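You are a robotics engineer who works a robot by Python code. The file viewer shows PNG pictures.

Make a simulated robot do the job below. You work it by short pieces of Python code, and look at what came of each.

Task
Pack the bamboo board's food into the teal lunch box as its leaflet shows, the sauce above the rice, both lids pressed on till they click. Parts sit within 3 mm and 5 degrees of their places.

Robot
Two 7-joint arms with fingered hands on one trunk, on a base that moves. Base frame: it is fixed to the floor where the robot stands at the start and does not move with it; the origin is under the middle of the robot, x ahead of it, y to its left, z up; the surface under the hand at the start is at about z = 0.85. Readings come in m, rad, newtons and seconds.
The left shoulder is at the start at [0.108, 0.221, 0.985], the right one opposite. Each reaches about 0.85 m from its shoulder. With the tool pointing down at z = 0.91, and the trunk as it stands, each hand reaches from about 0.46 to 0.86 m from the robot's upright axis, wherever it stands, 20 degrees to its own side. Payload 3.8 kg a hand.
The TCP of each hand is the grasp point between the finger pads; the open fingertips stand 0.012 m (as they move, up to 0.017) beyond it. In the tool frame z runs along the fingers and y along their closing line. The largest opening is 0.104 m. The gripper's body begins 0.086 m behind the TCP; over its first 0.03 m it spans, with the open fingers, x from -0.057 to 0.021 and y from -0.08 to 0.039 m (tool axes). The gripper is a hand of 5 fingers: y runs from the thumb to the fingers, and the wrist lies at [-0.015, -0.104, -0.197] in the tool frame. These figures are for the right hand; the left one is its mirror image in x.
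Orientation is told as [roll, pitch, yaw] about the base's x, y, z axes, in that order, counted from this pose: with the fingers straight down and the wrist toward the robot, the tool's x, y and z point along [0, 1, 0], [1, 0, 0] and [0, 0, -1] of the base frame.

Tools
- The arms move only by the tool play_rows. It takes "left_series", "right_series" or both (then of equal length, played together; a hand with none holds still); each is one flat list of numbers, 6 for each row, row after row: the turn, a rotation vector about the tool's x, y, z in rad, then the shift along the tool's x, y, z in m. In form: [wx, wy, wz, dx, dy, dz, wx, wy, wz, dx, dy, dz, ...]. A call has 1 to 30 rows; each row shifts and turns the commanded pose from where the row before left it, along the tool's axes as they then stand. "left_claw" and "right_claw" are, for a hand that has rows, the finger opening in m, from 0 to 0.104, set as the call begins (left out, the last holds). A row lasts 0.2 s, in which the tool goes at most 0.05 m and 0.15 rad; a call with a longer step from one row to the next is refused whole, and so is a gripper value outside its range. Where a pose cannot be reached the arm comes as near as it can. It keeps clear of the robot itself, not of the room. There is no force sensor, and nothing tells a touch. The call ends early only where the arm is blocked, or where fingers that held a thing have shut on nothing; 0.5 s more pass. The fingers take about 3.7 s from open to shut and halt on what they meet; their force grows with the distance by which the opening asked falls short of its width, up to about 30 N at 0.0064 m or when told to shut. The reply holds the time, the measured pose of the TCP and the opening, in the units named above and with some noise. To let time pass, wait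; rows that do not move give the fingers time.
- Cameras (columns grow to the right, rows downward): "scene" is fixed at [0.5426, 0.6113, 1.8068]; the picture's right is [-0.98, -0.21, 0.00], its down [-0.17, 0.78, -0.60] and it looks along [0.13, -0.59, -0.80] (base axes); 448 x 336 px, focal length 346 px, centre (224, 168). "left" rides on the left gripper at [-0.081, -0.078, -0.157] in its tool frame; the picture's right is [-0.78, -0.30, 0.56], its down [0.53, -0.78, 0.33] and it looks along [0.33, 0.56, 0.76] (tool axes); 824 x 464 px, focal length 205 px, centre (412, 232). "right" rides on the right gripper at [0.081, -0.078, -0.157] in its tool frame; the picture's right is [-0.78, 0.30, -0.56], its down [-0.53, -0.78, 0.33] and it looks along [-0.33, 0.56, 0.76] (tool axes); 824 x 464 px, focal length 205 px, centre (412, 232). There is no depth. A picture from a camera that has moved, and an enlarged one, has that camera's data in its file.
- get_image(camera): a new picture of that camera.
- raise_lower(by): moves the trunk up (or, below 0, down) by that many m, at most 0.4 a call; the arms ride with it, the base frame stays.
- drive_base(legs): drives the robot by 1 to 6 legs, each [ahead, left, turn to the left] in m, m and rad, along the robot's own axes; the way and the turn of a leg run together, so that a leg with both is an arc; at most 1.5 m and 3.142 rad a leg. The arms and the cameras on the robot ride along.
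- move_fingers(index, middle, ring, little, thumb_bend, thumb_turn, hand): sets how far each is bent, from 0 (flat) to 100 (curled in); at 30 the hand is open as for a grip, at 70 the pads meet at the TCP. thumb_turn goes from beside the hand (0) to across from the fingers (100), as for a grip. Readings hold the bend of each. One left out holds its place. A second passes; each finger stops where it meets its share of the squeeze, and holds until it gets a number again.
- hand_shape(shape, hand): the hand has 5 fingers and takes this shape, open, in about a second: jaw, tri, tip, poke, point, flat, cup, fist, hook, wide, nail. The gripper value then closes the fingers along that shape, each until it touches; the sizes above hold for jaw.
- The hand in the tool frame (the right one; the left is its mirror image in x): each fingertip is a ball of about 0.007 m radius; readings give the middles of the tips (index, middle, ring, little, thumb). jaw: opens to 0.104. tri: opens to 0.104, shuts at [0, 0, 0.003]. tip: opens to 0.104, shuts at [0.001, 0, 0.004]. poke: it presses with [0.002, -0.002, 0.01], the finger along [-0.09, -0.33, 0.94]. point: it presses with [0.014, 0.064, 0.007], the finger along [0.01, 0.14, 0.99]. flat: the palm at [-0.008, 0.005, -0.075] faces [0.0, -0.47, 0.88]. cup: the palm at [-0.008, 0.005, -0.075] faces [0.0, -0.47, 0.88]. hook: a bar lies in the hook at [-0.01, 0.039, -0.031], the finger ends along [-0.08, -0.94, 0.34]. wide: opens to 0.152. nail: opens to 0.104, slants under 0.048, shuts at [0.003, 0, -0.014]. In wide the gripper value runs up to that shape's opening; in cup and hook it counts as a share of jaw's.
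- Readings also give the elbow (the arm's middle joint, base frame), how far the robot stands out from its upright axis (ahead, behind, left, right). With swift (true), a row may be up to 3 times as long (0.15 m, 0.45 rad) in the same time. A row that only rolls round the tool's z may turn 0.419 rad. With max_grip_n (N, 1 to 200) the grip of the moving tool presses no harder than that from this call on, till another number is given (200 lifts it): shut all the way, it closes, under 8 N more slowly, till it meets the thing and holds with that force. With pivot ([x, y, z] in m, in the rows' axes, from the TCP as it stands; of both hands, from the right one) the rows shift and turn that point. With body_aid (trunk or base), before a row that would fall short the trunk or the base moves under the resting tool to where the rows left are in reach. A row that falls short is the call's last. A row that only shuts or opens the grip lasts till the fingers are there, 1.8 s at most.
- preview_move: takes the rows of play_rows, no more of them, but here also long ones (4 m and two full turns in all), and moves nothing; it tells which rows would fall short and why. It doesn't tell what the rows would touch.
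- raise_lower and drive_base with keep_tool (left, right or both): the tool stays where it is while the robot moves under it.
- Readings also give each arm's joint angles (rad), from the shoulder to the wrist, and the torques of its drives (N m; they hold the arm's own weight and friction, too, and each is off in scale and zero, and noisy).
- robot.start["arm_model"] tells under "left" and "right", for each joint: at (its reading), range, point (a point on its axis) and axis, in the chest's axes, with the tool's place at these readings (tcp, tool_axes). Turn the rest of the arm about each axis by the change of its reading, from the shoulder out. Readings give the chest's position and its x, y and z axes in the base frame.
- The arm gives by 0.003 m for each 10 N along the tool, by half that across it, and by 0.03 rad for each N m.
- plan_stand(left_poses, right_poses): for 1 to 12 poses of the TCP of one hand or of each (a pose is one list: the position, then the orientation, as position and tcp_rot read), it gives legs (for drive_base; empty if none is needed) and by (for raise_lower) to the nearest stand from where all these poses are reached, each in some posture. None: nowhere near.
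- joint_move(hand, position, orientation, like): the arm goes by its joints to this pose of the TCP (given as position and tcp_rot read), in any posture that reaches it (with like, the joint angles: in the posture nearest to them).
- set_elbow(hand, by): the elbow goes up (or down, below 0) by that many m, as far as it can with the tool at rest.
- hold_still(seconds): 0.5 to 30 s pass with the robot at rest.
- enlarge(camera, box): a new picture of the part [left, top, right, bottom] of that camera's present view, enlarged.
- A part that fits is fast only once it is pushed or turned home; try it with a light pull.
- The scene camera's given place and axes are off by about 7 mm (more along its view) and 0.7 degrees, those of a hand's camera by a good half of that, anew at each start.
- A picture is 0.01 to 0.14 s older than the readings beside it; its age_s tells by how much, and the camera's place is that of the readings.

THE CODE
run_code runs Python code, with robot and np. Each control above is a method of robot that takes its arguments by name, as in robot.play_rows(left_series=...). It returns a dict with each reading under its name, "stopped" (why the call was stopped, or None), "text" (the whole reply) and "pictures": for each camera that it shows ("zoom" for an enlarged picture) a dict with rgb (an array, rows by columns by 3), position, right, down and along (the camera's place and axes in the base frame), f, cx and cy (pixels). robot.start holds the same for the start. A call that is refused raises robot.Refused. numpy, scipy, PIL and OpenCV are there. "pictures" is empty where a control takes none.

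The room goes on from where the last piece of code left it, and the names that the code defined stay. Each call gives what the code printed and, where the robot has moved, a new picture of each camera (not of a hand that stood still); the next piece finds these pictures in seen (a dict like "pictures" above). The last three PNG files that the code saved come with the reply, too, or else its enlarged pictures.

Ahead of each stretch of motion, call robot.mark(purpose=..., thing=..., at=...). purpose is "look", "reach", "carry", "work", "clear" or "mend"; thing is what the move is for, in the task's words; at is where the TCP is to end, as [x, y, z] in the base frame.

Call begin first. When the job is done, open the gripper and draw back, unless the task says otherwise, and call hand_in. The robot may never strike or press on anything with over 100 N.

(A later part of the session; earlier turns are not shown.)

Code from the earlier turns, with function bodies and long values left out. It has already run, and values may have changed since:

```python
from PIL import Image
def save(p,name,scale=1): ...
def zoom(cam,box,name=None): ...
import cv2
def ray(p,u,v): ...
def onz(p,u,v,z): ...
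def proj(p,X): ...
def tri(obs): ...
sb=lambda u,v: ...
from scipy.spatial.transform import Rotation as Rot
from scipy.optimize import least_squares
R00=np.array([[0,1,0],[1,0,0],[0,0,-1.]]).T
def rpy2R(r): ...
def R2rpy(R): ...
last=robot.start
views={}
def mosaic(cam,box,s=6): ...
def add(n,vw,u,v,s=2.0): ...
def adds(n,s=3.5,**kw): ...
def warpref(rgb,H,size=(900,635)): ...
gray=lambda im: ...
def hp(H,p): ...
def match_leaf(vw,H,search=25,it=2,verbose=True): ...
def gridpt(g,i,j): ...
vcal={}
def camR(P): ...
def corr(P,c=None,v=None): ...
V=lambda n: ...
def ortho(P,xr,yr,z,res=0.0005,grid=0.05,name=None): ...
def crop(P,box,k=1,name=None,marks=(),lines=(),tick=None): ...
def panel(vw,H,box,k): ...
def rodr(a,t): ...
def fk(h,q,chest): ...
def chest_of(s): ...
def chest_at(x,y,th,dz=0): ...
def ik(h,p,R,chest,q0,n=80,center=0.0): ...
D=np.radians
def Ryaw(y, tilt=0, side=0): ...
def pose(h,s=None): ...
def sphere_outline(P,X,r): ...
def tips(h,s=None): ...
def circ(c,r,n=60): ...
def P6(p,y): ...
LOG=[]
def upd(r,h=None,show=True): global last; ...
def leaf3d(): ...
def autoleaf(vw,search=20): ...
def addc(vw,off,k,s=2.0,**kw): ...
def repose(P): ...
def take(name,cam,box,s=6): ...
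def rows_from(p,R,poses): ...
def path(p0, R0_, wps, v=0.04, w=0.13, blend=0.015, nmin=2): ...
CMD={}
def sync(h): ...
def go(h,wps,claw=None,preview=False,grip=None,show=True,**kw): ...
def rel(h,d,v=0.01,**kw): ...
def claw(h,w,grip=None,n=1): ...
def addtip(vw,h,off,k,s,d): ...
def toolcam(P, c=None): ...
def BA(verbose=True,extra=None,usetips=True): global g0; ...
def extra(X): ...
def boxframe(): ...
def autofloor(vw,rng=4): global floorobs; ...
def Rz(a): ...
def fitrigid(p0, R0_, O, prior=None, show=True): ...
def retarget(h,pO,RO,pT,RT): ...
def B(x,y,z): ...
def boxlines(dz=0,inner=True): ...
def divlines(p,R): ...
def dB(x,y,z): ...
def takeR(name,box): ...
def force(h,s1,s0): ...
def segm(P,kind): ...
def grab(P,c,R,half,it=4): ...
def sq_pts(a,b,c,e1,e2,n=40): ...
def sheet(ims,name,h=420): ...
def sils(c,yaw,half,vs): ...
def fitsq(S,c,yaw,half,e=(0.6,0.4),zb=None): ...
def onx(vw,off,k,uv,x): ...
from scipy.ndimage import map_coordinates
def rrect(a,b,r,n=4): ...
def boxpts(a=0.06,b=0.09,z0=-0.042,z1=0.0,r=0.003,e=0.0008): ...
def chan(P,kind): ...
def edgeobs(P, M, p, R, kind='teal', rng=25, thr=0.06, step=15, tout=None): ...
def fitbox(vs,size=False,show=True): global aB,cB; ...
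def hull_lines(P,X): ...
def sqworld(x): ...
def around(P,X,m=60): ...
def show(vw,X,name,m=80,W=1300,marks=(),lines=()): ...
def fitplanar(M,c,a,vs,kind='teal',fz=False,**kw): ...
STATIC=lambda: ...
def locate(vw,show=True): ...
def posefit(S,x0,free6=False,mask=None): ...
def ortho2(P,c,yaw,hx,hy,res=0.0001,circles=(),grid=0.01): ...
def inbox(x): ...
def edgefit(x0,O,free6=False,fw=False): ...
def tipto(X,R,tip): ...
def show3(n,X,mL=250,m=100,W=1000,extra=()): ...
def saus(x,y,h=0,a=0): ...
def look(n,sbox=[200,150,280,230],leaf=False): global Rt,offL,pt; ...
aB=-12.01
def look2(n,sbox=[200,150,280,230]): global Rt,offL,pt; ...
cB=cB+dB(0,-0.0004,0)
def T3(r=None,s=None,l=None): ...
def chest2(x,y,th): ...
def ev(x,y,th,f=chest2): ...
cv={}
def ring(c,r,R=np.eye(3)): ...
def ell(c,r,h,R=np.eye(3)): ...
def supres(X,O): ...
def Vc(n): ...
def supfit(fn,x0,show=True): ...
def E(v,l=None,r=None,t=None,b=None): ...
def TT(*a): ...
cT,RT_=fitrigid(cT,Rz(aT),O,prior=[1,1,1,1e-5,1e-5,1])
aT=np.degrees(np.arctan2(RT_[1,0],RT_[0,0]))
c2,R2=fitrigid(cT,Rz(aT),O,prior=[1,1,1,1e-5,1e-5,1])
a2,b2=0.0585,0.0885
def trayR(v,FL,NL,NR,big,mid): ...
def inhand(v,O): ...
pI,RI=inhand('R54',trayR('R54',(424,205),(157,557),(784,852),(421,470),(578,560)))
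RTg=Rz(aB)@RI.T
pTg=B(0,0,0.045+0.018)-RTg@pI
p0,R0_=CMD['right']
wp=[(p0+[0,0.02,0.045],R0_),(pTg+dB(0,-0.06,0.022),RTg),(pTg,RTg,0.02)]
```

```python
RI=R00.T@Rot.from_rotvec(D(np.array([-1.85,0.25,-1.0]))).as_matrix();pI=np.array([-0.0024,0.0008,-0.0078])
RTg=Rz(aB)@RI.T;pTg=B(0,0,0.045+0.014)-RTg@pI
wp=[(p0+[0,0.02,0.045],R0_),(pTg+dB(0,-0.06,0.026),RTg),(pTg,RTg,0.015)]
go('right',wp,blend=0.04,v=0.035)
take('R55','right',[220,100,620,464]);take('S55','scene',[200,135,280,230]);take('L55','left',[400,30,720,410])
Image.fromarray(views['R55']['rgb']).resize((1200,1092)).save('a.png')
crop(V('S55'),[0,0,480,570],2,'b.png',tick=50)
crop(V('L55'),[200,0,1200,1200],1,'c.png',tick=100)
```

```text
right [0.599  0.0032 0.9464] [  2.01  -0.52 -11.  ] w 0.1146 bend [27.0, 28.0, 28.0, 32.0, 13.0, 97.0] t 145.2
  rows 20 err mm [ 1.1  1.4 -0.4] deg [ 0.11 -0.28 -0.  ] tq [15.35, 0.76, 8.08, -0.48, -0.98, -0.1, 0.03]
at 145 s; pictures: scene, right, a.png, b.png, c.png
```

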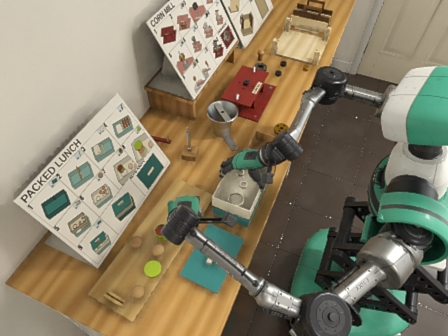

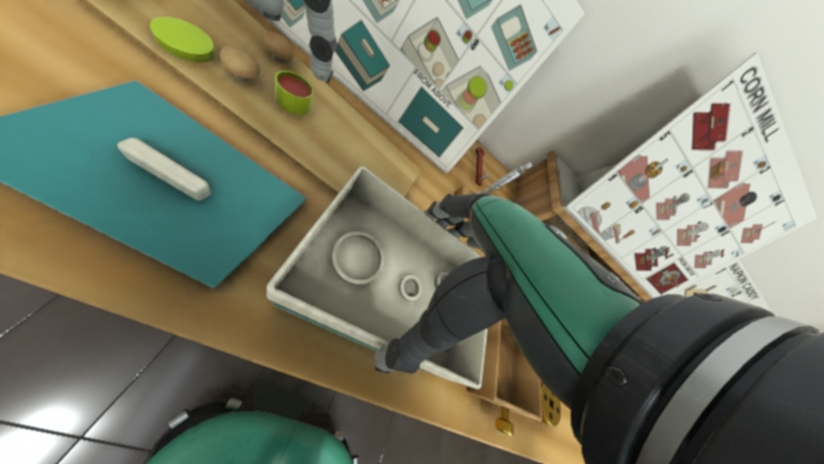

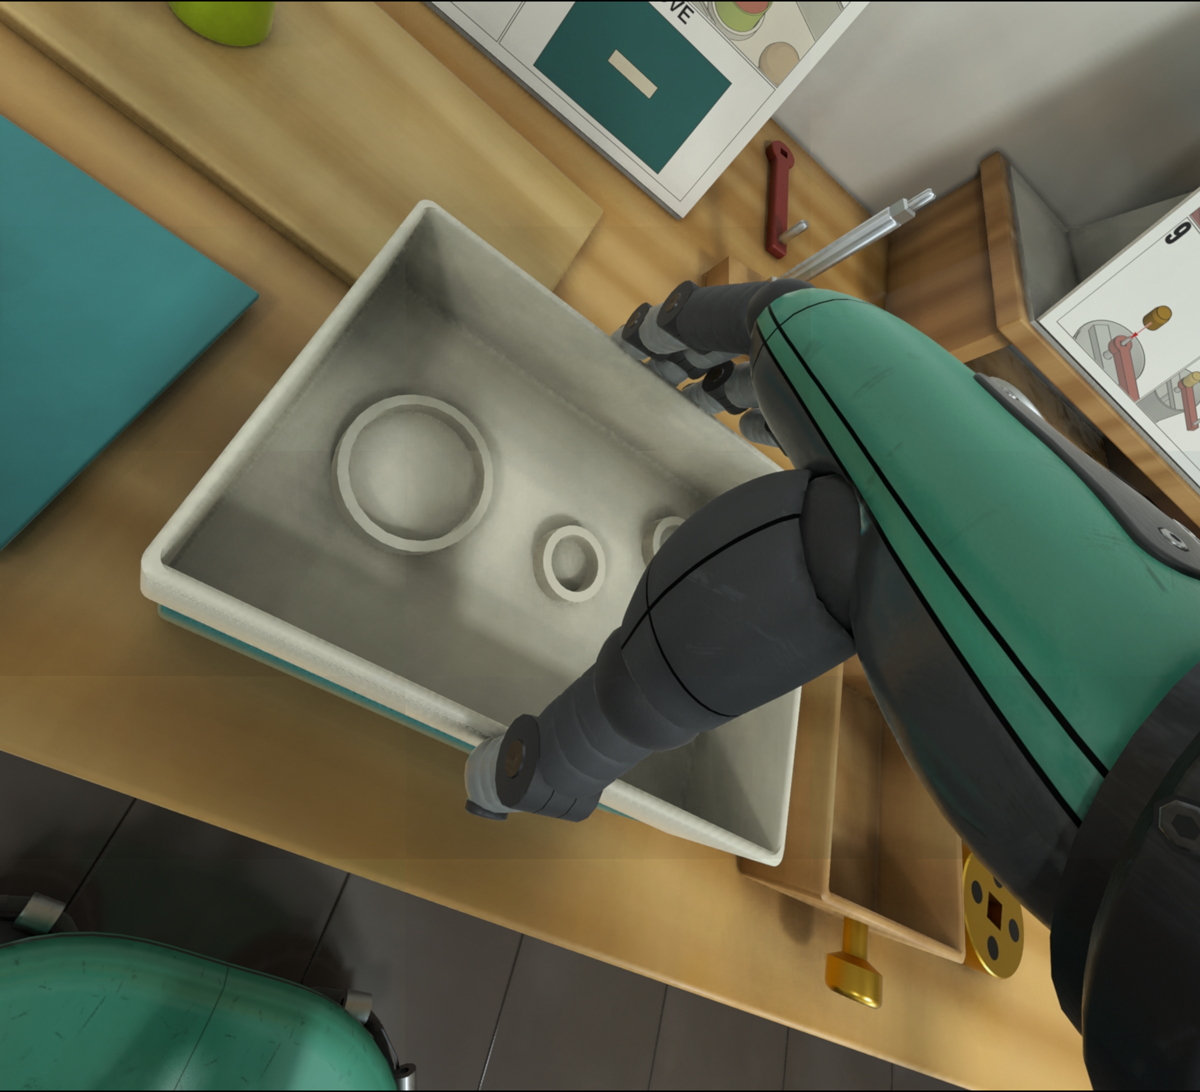

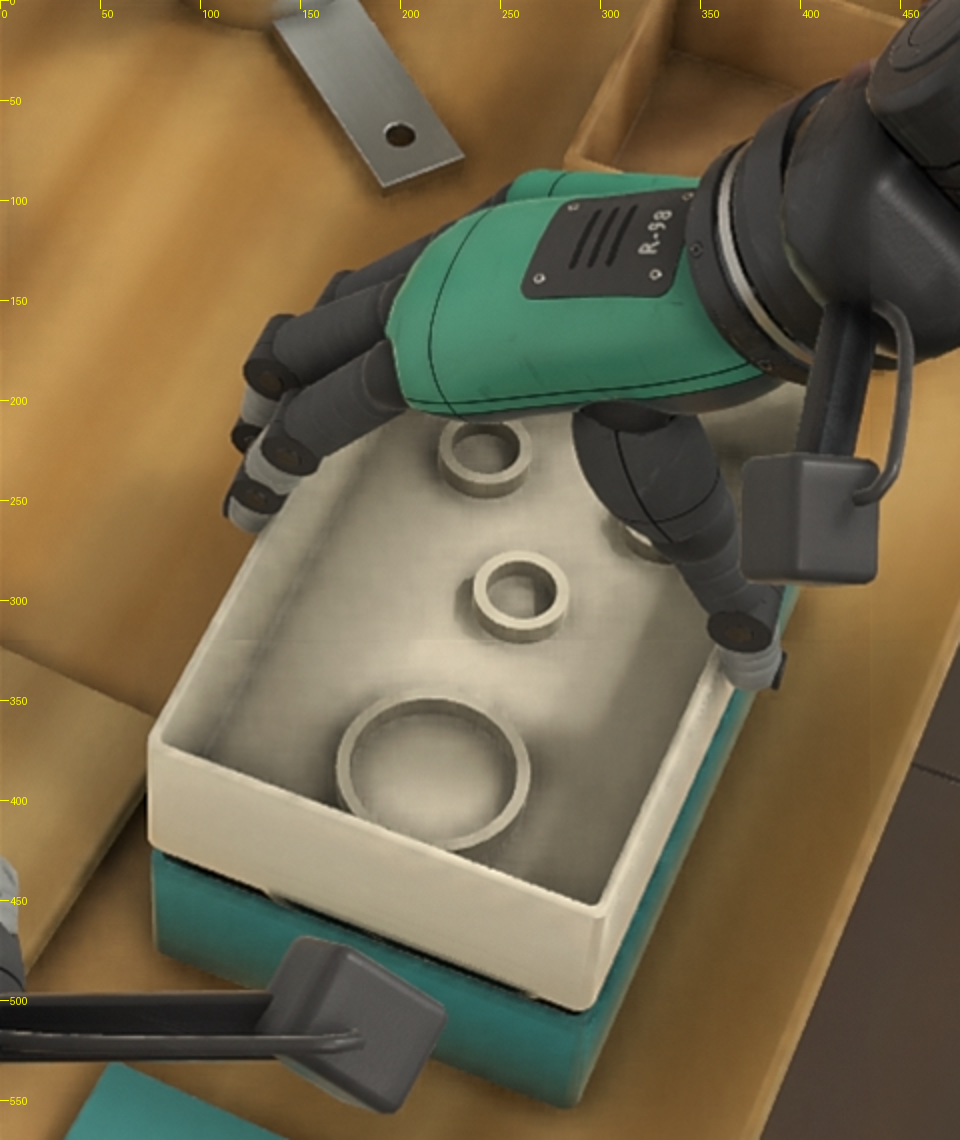

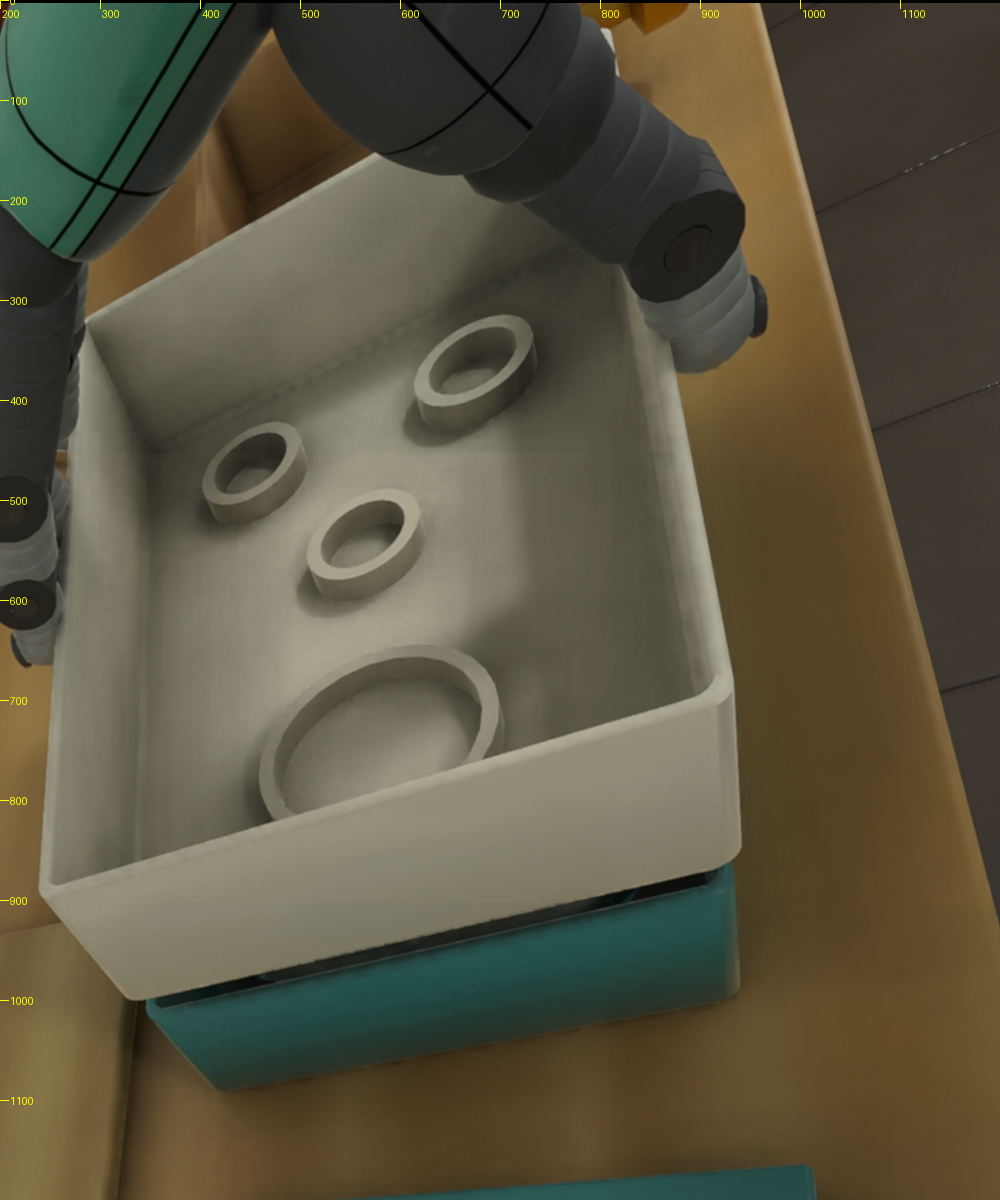

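```python
def iscream(c):
    r,g,b=c;s=r+g+b+20
    return -0.125<(b-r)/s<-0.025 and s>230
def isteal(c):
    r,g,b=c;return (b-r)/(r+g+b+20)>0.08
def isgreen(c):
    r,g,b=c;s=r+g+b+20;return (g-r)/s>0.015 and (g-b)/s>0.2
def edgeobs2(P,M,p,R,isin,rng=22,step=15,gmin=4):
    key='_blur';W=views[P['name']]
    if key not in W: W[key]=cv2.GaussianBlur(P['rgb'].astype(np.float32),(0,0),1.2)
    C=W[key];q=proj(P,M@R.T+p);hull=cv2.convexHull(q.astype(np.float32),returnPoints=False)[:,0];cen=q.mean(0);out=[];acc=0
    for i,j in zip(hull,np.roll(hull,-1)):
        L=np.linalg.norm(q[j]-q[i]);acc+=L
        if acc<step or L<1: continue
        acc=0;d=(q[j]-q[i])/L;n=np.array([d[1],-d[0]]);n*=np.sign(n@(q[i]-cen))
        for t in ([0.5] if L<2*step else np.linspace(0.06,0.94,min(40,int(L/step)))):
            m=M[i]+t*(M[j]-M[i]);u=proj(P,R@m+p);s=np.arange(-rng-7,rng+8);U=u+s[:,None]*n-0.5
            if U.min()<4 or U[:,0].max()>C.shape[1]-5 or U[:,1].max()>C.shape[0]-5: continue
            pr=np.stack([map_coordinates(C[...,c],[U[:,1],U[:,0]],order=1) for c in range(3)],1);g=np.linalg.norm(np.gradient(pr,axis=0),axis=1)
            ks=[k for k in range(7,len(s)-7) if g[k]>gmin and g[k]>=g[k-3:k+4].max() and isin(pr[k-4]) and isin(pr[k-6]) and not isin(pr[k+4]) and not isin(pr[k+6])]
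            if len(ks)!=1: continue
            k=ks[0];dk=0.5*(g[k-1]-g[k+1])/(g[k-1]-2*g[k]+g[k+1]-1e-9);out.append((m,u+(s[k]+dk)*n,n))
    return [np.array(z) for z in zip(*out)] if out else None
def fit6(M,p,R,vs,isin,pts=(),sz=None,its=3,prior=None,rng=22,verbose=True):
    M=M.copy()
    for it in range(its):
        E_=[(V(v),edgeobs2(V(v),M,p,R,isin,rng=rng if it<its-1 else 8)) for v in vs];E_=[e for e in E_ if e[1] is not None];PP=[(V(o[0]),np.array(o[1])+np.array(o[3])/o[2],np.array(o[4])) for o in pts]
        def res(x):
            RR=Rot.from_rotvec(x[3:6]*10).as_matrix()@R;S=1+x[6:9]*10
            return np.concatenate([((proj(P,(m*S)@RR.T+p+x[:3])-u)*n).sum(1) for P,(m,u,n) in E_]+[(proj(P,RR@X+p+x[:3])-u)/2 for P,u,X in PP]+[x[6:9]/(np.array(sz) if sz is not None else 1e-7)]+([x[:6]/np.array(prior)] if prior is not None else []))
        s=least_squares(res,np.zeros(9),x_scale=0.001,loss='cauchy',f_scale=1.5 if it else 6)
        p=p+s.x[:3];R=Rot.from_rotvec(s.x[3:6]*10).as_matrix()@R;M=M*(1+s.x[6:9]*10)
    if verbose: print('n',[len(e[1][0]) for e in E_],'mad',np.median(np.abs(s.fun)).round(2),'size',(np.ptp(M,axis=0)*1000).round(1),'in box',((p-cB)@Rz(aB)*1000).round(2),np.degrees(Rot.from_matrix(Rz(-aB)@R).as_rotvec()).round(2))
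    return p,R,M
locate('L55');locate('R55')
TM=boxpts(z0=-0.044)
pT_,RT_,TM=fit6(TM,B(0,0,0.058),Rz(aB)@rodr([1,0,0],D(-0.5)),['L55','S55','R55'],iscream,sz=[1e-7,1e-7,0.01],its=4)
for v in (['L55'],['S55'],['R55'],['L55','S55']): fit6(TM,pT_,RT_,v,iscream)
for v,nm in zip(['R55','S55','L55'],['a.png','b.png','c.png']):
    XT=TM@RT_.T+pT_;XB=boxpts()@Rz(aB).T+cB
    show(v,np.vstack([XT,XB]),nm,m=30,W=1300,lines=[hull_lines(V(v),XT),hull_lines(V(v),XB),np.vstack([XB[48:],XB[48:49]])]+[ring(pT_+RT_@np.array([x,y,-0.0345]),r,RT_) for x,y,r in[(0,.045,.0213),(0,-.016,.0093),(.026,-.056,.0093),(-.026,-.056,.0093)]])
```

```text
L55 n 88 rms 0.11 dv [0.4 0.4 0.  0.4 0.1 0.2] tcp [0.7002 0.1932 0.9909] -cmd [-0.4  0.  -0.1] [-0.01  0.05 -0.03]
R55 n 45 rms 0.22 dv [-0.3 -0.3 -0.  -0.6  0.7 -0.9] tcp [0.5978 0.0042 0.9465] -cmd [-0.1  2.4 -0.3] [ 0.1  -0.23  0.03]
n [133, 39, 136] mad 0.85 size [120.  180.   47.3] in box [-1.62  2.78 59.88] [ 1.35  0.66 -0.3 ]
n [133] mad 0.16 size [120.  180.   47.3] in box [-1.4   2.47 59.37] [ 1.45 -0.22 -0.02]
n [39] mad 0.2 size [120.  180.   47.3] in box [-1.23  1.21 56.03] [ 5.55 -0.38  0.3 ]
n [134] mad 0.16 size [120.  180.   47.3] in box [-2.32  2.82 60.01] [ 1.06 -0.2  -0.23]
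n [132, 37] mad 0.16 size [120.  180.   47.3] in box [-1.4   2.47 59.38] [ 1.45 -0.22 -0.03]
R55 a.png off [246, 366] k 0.9
S55 b.png off [44, 89] k 2.6
L55 c.png off [208, -13] k 1.1
at 145 s; pictures: a.png, b.png, c.png
```

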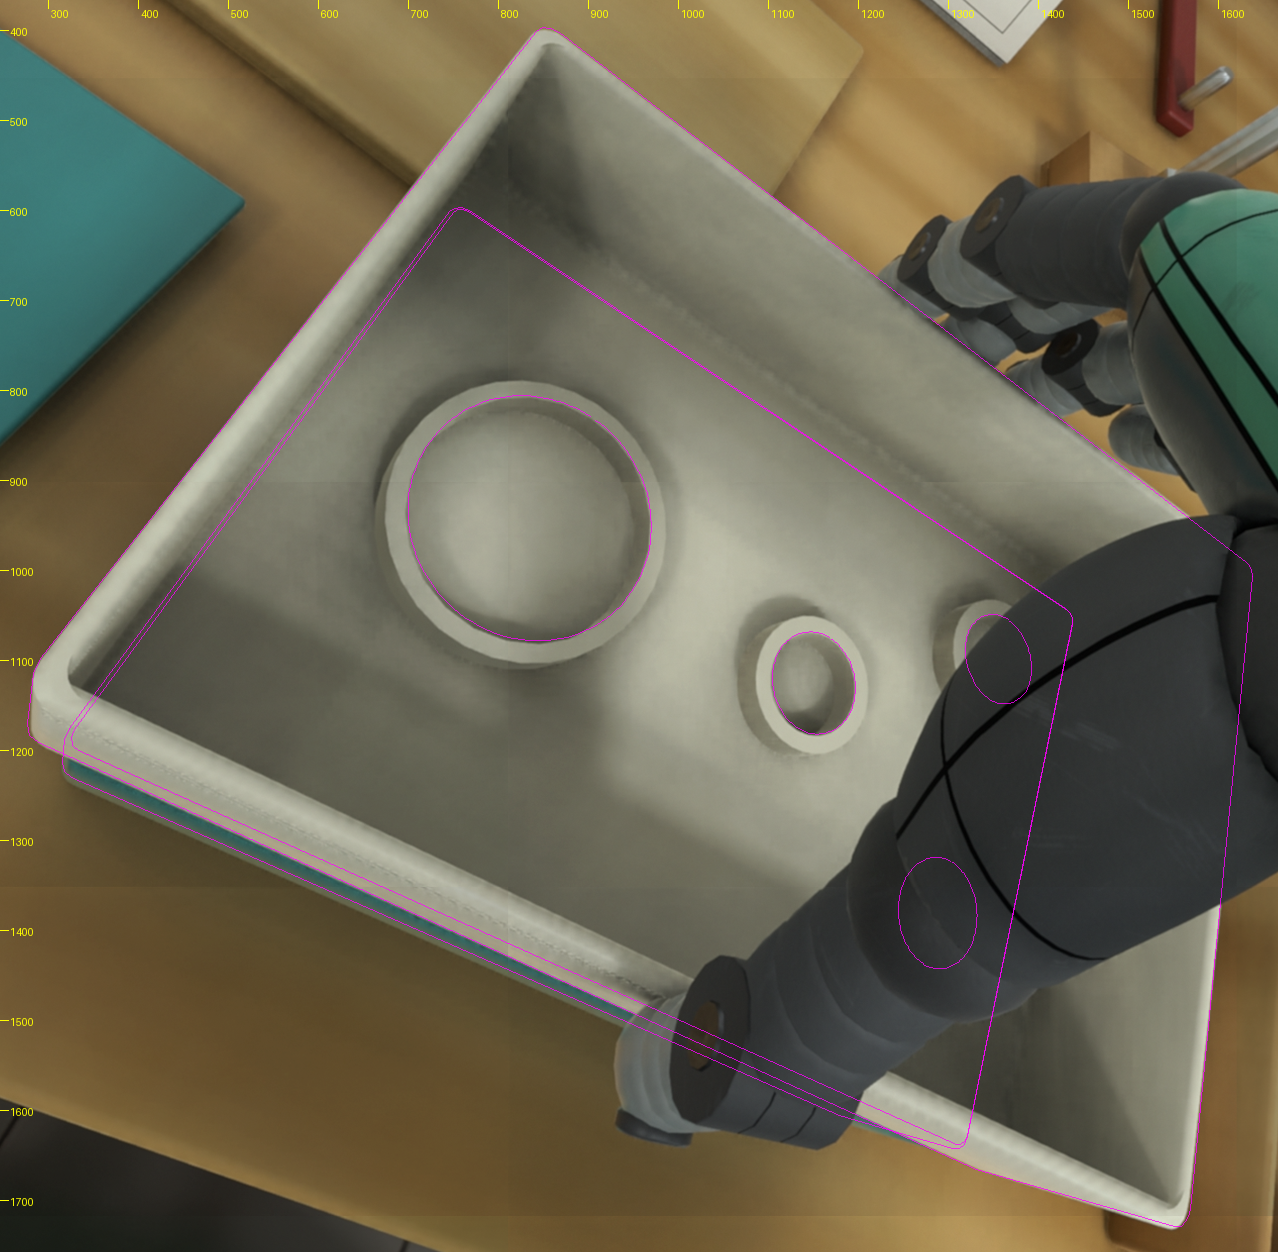

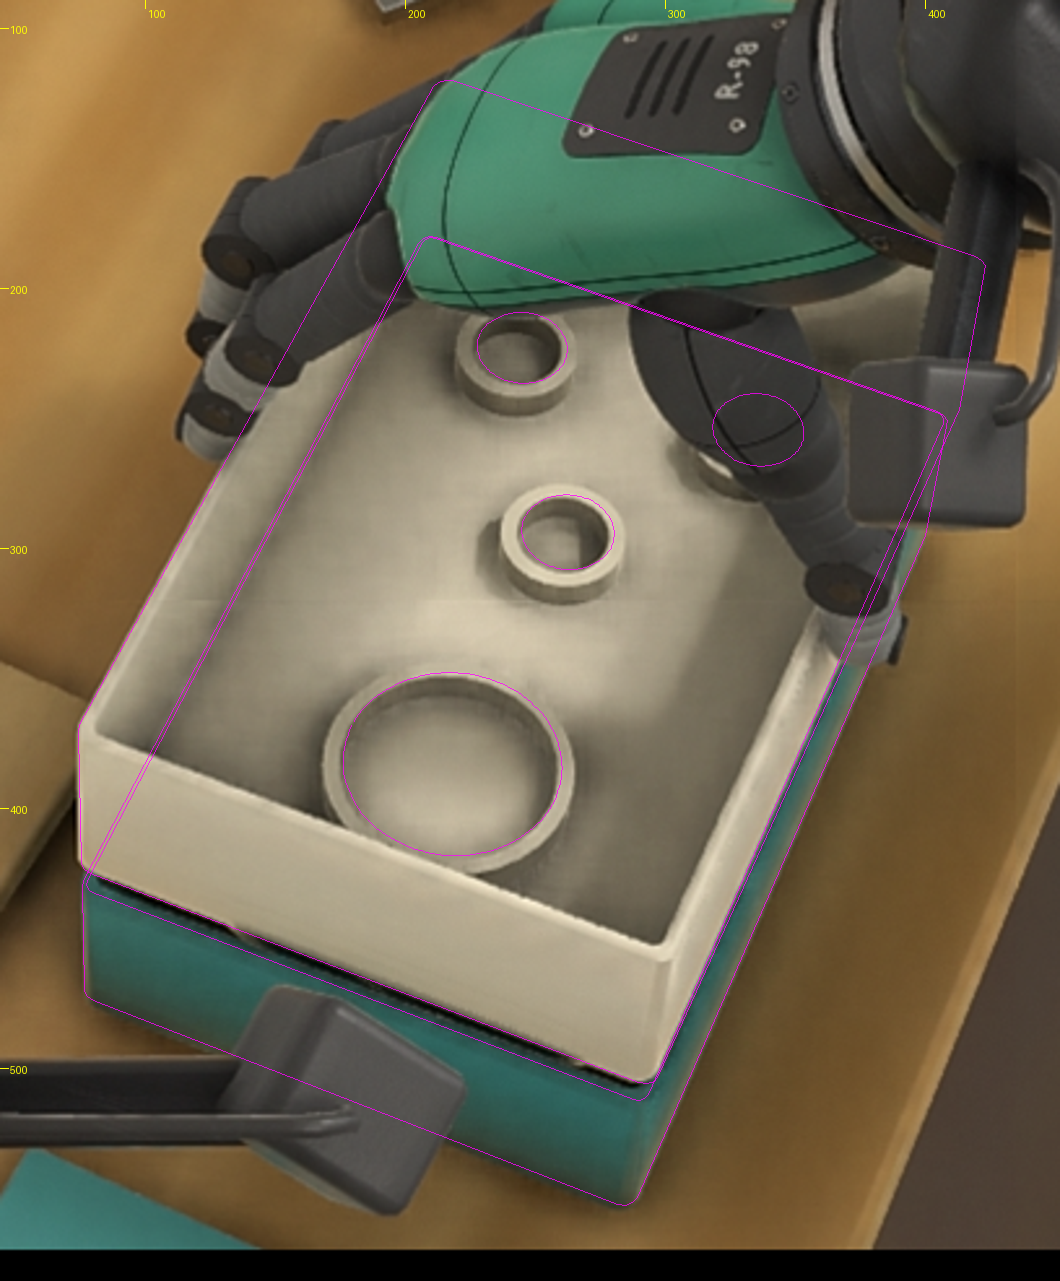

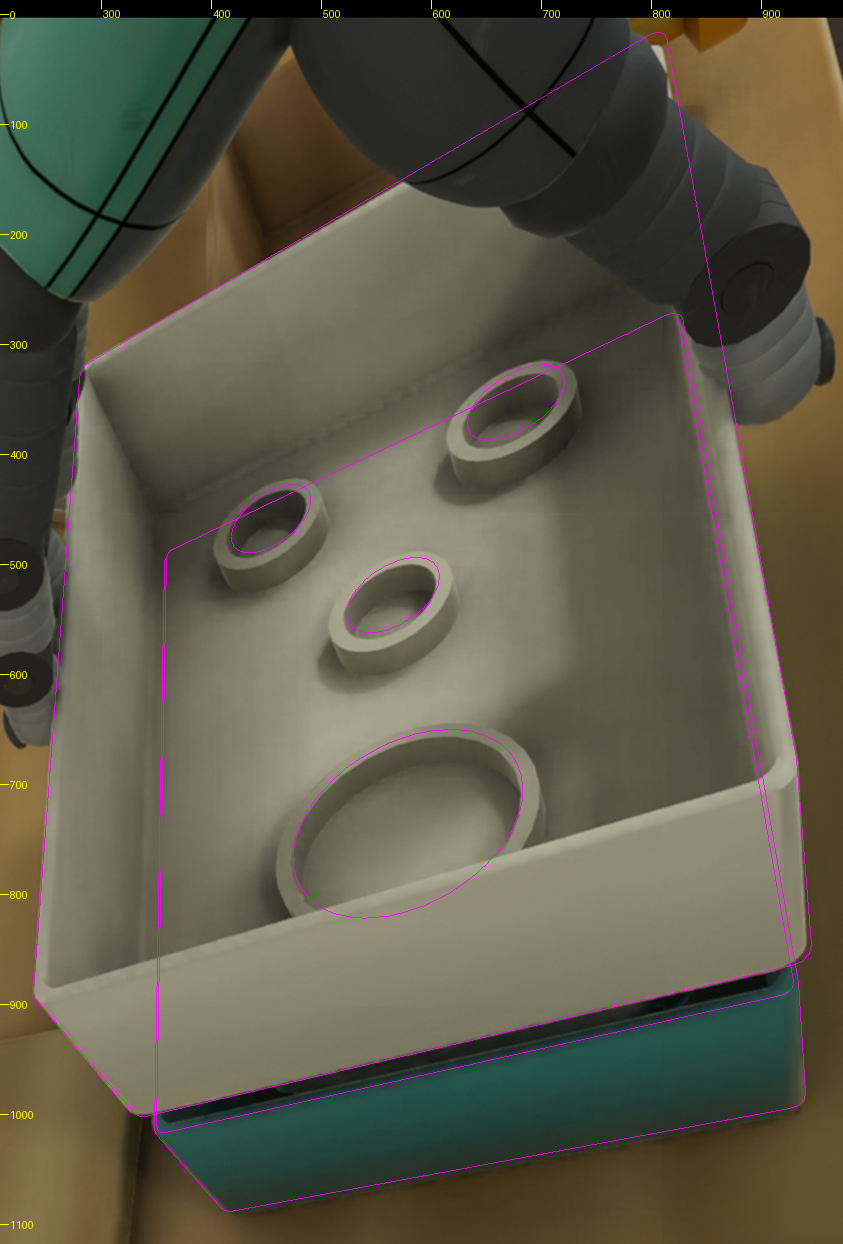

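```python
TM0=boxpts(z0=-0.044)
for v in (['L55'],['R55'],['L55','S55']):
    fit6(TM0,B(-0.0015,0.003,0.058),Rz(aB)@rodr([1,0,0],D(1)),v,iscream,sz=[1e-7,1e-7,0.1],its=5)
cv['L55']=('L55',(200,0),1);cv['S55']=('S55',(0,0),2);cv['R55']=('R55',(0,0),0.5)
for n,o in dict(mid=[('L55',364,535),('S55',521,591),('R55',574,563)],far=[('L55',253,464),('S55',486,451)],big=[('S55',434,771),('R55',417,472)],FL=[('L55',46,889),('S55',156,741),('R55',426,206)],NL=[('L55',722,693),('S55',602,906),('R55',153,558)]).items():
    X_,e=TT(*o);print(n,((X_-cB)@Rz(aB)*1000).round(1),np.round(np.array(e)*1000,2))
p_,R_,M_=fit6(TM0,c2,R2,['R52'],iscream,sz=[1e-7,1e-7,0.1],its=5);print(p_,np.degrees(Rot.from_matrix(R_).as_rotvec()))
p_,R_,M_=fit6(TM0,c2,R2,['S47','R47','L37','R51'],iscream,sz=[1e-7,1e-7,0.1],its=5,rng=10,prior=[1,1,1,1e-6,1e-6,1]);print(p_,np.degrees(Rot.from_matrix(R_).as_rotvec()))
for v in ['S47','R47','L37','R51']:
    p_,R_,M_=fit6(TM0,cT,R2,[v],iscream,sz=[1e-7,1e-7,0.1],its=5,rng=10,prior=[1,1,1e-4,1e-6,1e-6,1])
```

```text
n [132] mad 0.13 size [120.  180.   46.8] in box [-1.42  2.75 59.35] [ 1.34 -0.23 -0.05]
n [137] mad 0.13 size [120.  180.   46.9] in box [-2.33  2.82 60.02] [ 1.08 -0.17 -0.22]
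n [134, 37] mad 0.16 size [120.  180.   46.8] in box [-1.42  2.74 59.36] [ 1.34 -0.21 -0.05]
mid [ -1.3 -13.3  22.1] [0.25 0.46 0.3 ]
far [ 23.7 -49.9  24.4] [0.03 0.03]
big [-1.5 48.4 22.6] [0.39 0.39]
FL [56.6 90.2 60. ] [0.52 0.2  0.7 ]
NL [-59.4  90.9  61. ] [0.79 0.88 0.51]
n [132] mad 0.09 size [120.  180.   46.7] in box [ -18.46 -516.35    7.72] [-0.07  0.02  3.99]
[ 0.4728 -0.5022  0.9032] [-0.0698  0.0325 -7.9996]
n [31, 36, 18, 38] mad 0.29 size [120.  180.  101.3] in box [ -18.78 -516.83    7.29] [-0.    0.    4.06]
[ 0.4724 -0.5026  0.9028] [-0.      0.     -7.9294]
n [31] mad 0.07 size [120.  180.   62.1] in box [ -18.3  -519.66    4.92] [-0.    0.    3.93]
n [32] mad 0.07 size [120.  180.    1.4] in box [ -18.67 -517.17    4.94] [-0.    0.    4.01]
n [3] mad 0.0 size [120.  180.   38.9] in box [ -57.08 -470.04    4.94] [ -0.     0.   -21.84]
n [38] mad 0.21 size [120.  180.   98.8] in box [ -18.55 -520.48    5.03] [-0.    0.    3.89]
at 145 s; pictures: none, as the robot has not moved
```

```python
TM=boxpts(z0=-0.0468);HT=0.047
pT_,RT_,_=fit6(TM,B(-0.0015,0.003,0.059),Rz(aB)@rodr([1,0,0],D(1.3)),['L55','S55'],iscream)
go('right',[retarget('right',pT_,RT_,B(0.0002,0,HT+0.0062),Rz(aB))],v=0.004)
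def takeL(name,box,fix):
    P=take(name,'left',box)
    for k in('position','right','down','along','_R'): P[k]=views[fix][k]
    vcal[name]=vcal[fix]
def lookT(n,z):
    global pT_,RT_
    take('R%d'%n,'right',[140,100,520,400]);take('S%d'%n,'scene',[200,135,280,230]);takeL('L%d'%n,[430,30,580,230],'L55')
    locate('R%d'%n)
    pT_,RT_,_=fit6(TM,B(0,0,HT+z),Rz(aB),['L%d'%n,'S%d'%n],iscream,its=4);fit6(TM,pT_,RT_,['R%d'%n],iscream)
    for v,nm in zip('RSL',['a.png','b.png','c.png']):
        v+=str(n);XT=TM@RT_.T+pT_;XB=boxpts()@Rz(aB).T+cB
        show(v,np.vstack([XT,XB]),nm,m=30,W=1200,lines=[hull_lines(V(v),XB)] if v[0]=='L' else [])
lookT(56,0.0062)
```

```text
n [135, 37] mad 0.15 size [120.  180.   46.8] in box [-1.42  2.69 59.34] [ 1.35 -0.21 -0.05]
right [ 0.5996 -0.0006  0.9405] [  0.57  -0.29 -11.  ] w 0.1145 bend [27.0, 28.0, 28.0, 32.0, 13.0, 97.0] t 146.1
  rows 2 err mm [ 0.8  0.8 -0.1] deg [ 0.02 -0.26 -0.06] tq [15.97, -0.06, 8.02, -0.74, -0.94, -0.03, -0.04]
R56 n 67 rms 0.29 dv [-0.1 -0.2  0.1 -0.7 -0.1 -0.1] tcp [0.5998 0.0004 0.9401] -cmd [ 0.9  1.8 -0.5] [ 0.03 -0.25 -0.05]
n [128, 36] mad 0.24 size [120.  180.   46.8] in box [ 1.04 -0.87 54.11] [0.17 0.01 0.06]
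n [133] mad 0.15 size [120.  180.   46.8] in box [ 0.5  -0.28 53.62] [-0.19  0.08 -0.15]
R56 a.png off [719, 363] k 0.8
S56 b.png off [43, 87] k 2.4
L56 c.png off [34, 8] k 1.1
at 146 s; pictures: scene, right, a.png, b.png, c.png
```

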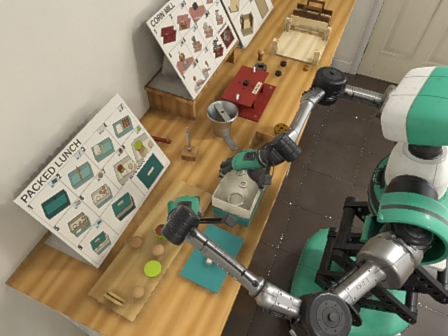

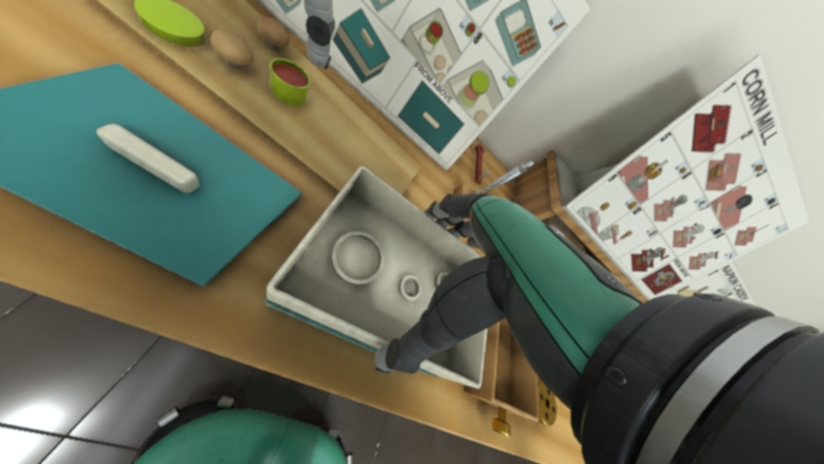

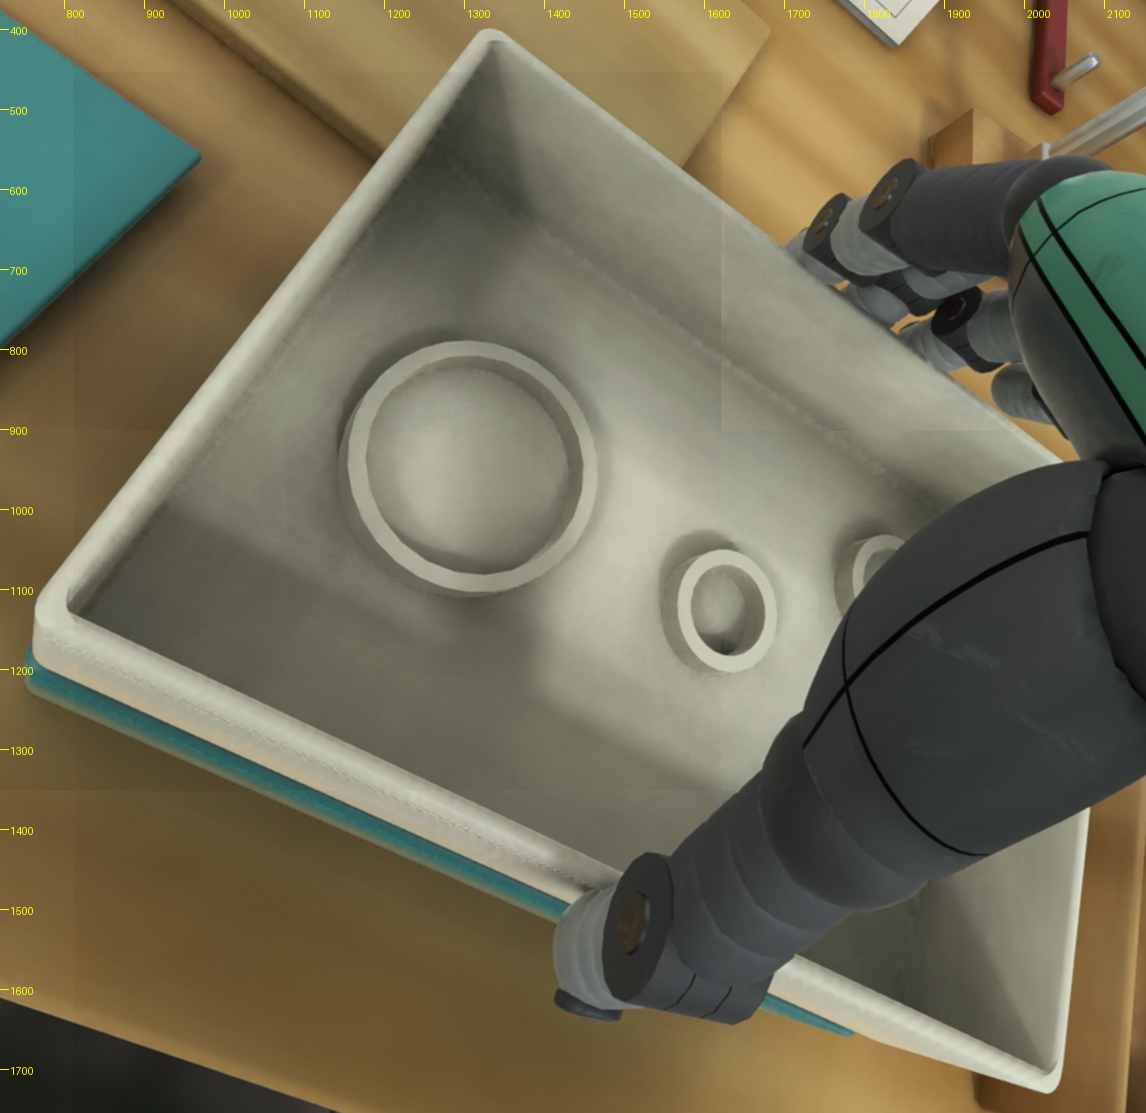

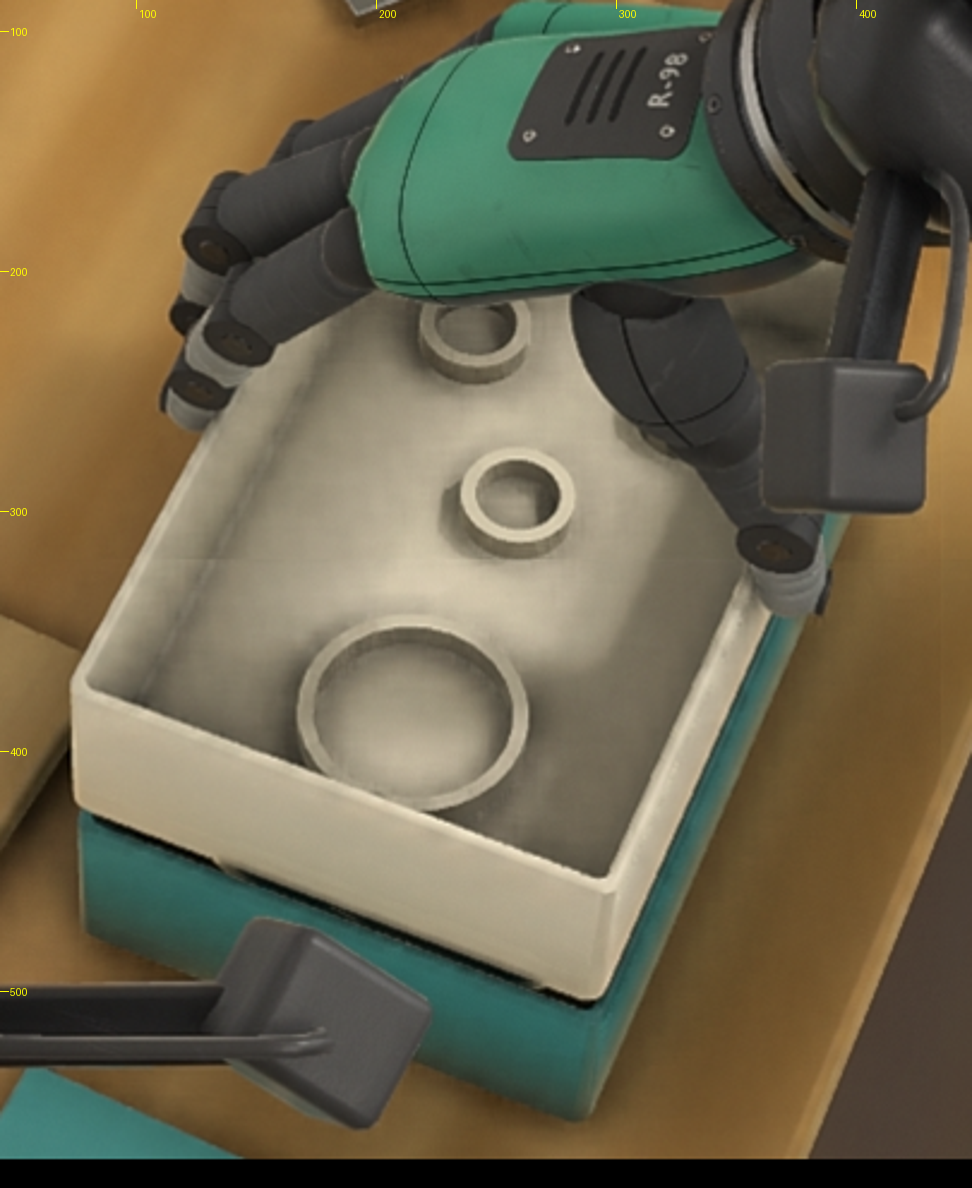

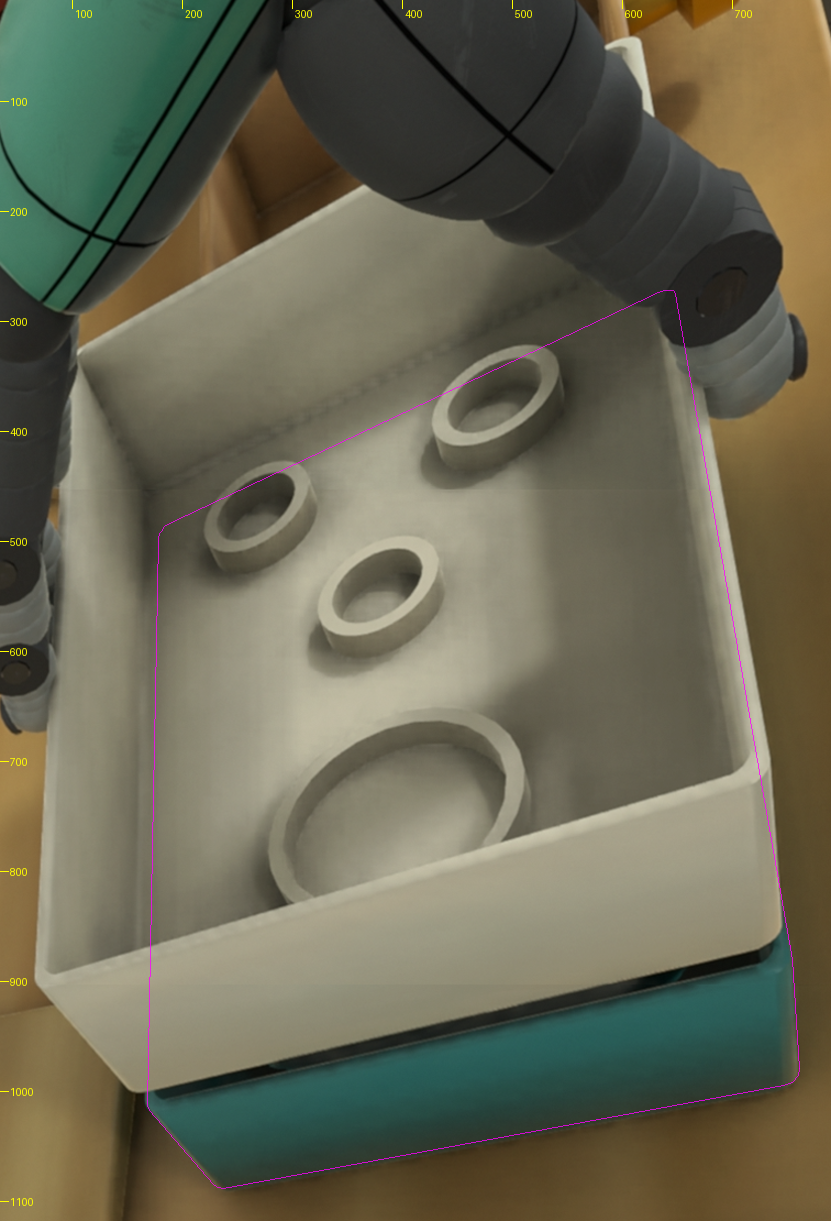

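```python
p0,R0_=CMD['right']
go('right',[(p0+dB(-0.0006,0.0004,-0.002),R0_,0.002),(p0+dB(-0.0006,0.0004,-0.0078),R0_,0.002)],blend=0)
print(force('right',LOG[-1],LOG[-2]))
lookT(57,0.001)
```

```text
right [ 0.5988 -0.0002  0.9342] [  0.63  -0.4  -11.  ] w 0.1143 bend [27.0, 28.0, 28.0, 32.0, 13.0, 97.0] t 147.0
  rows 4 err mm [0.5 0.7 1.4] deg [ 0.06 -0.39 -0.06] tq [13.7, 0.74, 6.8, -0.75, -0.7, -0.02, 0.0]
[-0.9257 -0.13    3.9597]
R57 n 67 rms 0.33 dv [-0.3 -0.1  0.1 -1.3  0.1  0.2] tcp [0.5986 0.0009 0.9333] -cmd [0.2 1.8 0.4] [ 0.05 -0.39 -0.02]
n [132, 36] mad 0.15 size [120.  180.   46.8] in box [ 0.06 -0.82 47.19] [0.27 0.06 0.28]
n [133] mad 0.15 size [120.  180.   46.8] in box [-0.8  -0.3  46.76] [-0.06 -0.02  0.08]
R57 a.png off [726, 363] k 0.8
S57 b.png off [45, 96] k 2.5
L57 c.png off [54, 40] k 1.1
at 147 s; pictures: scene, right, a.png, b.png, c.png
```

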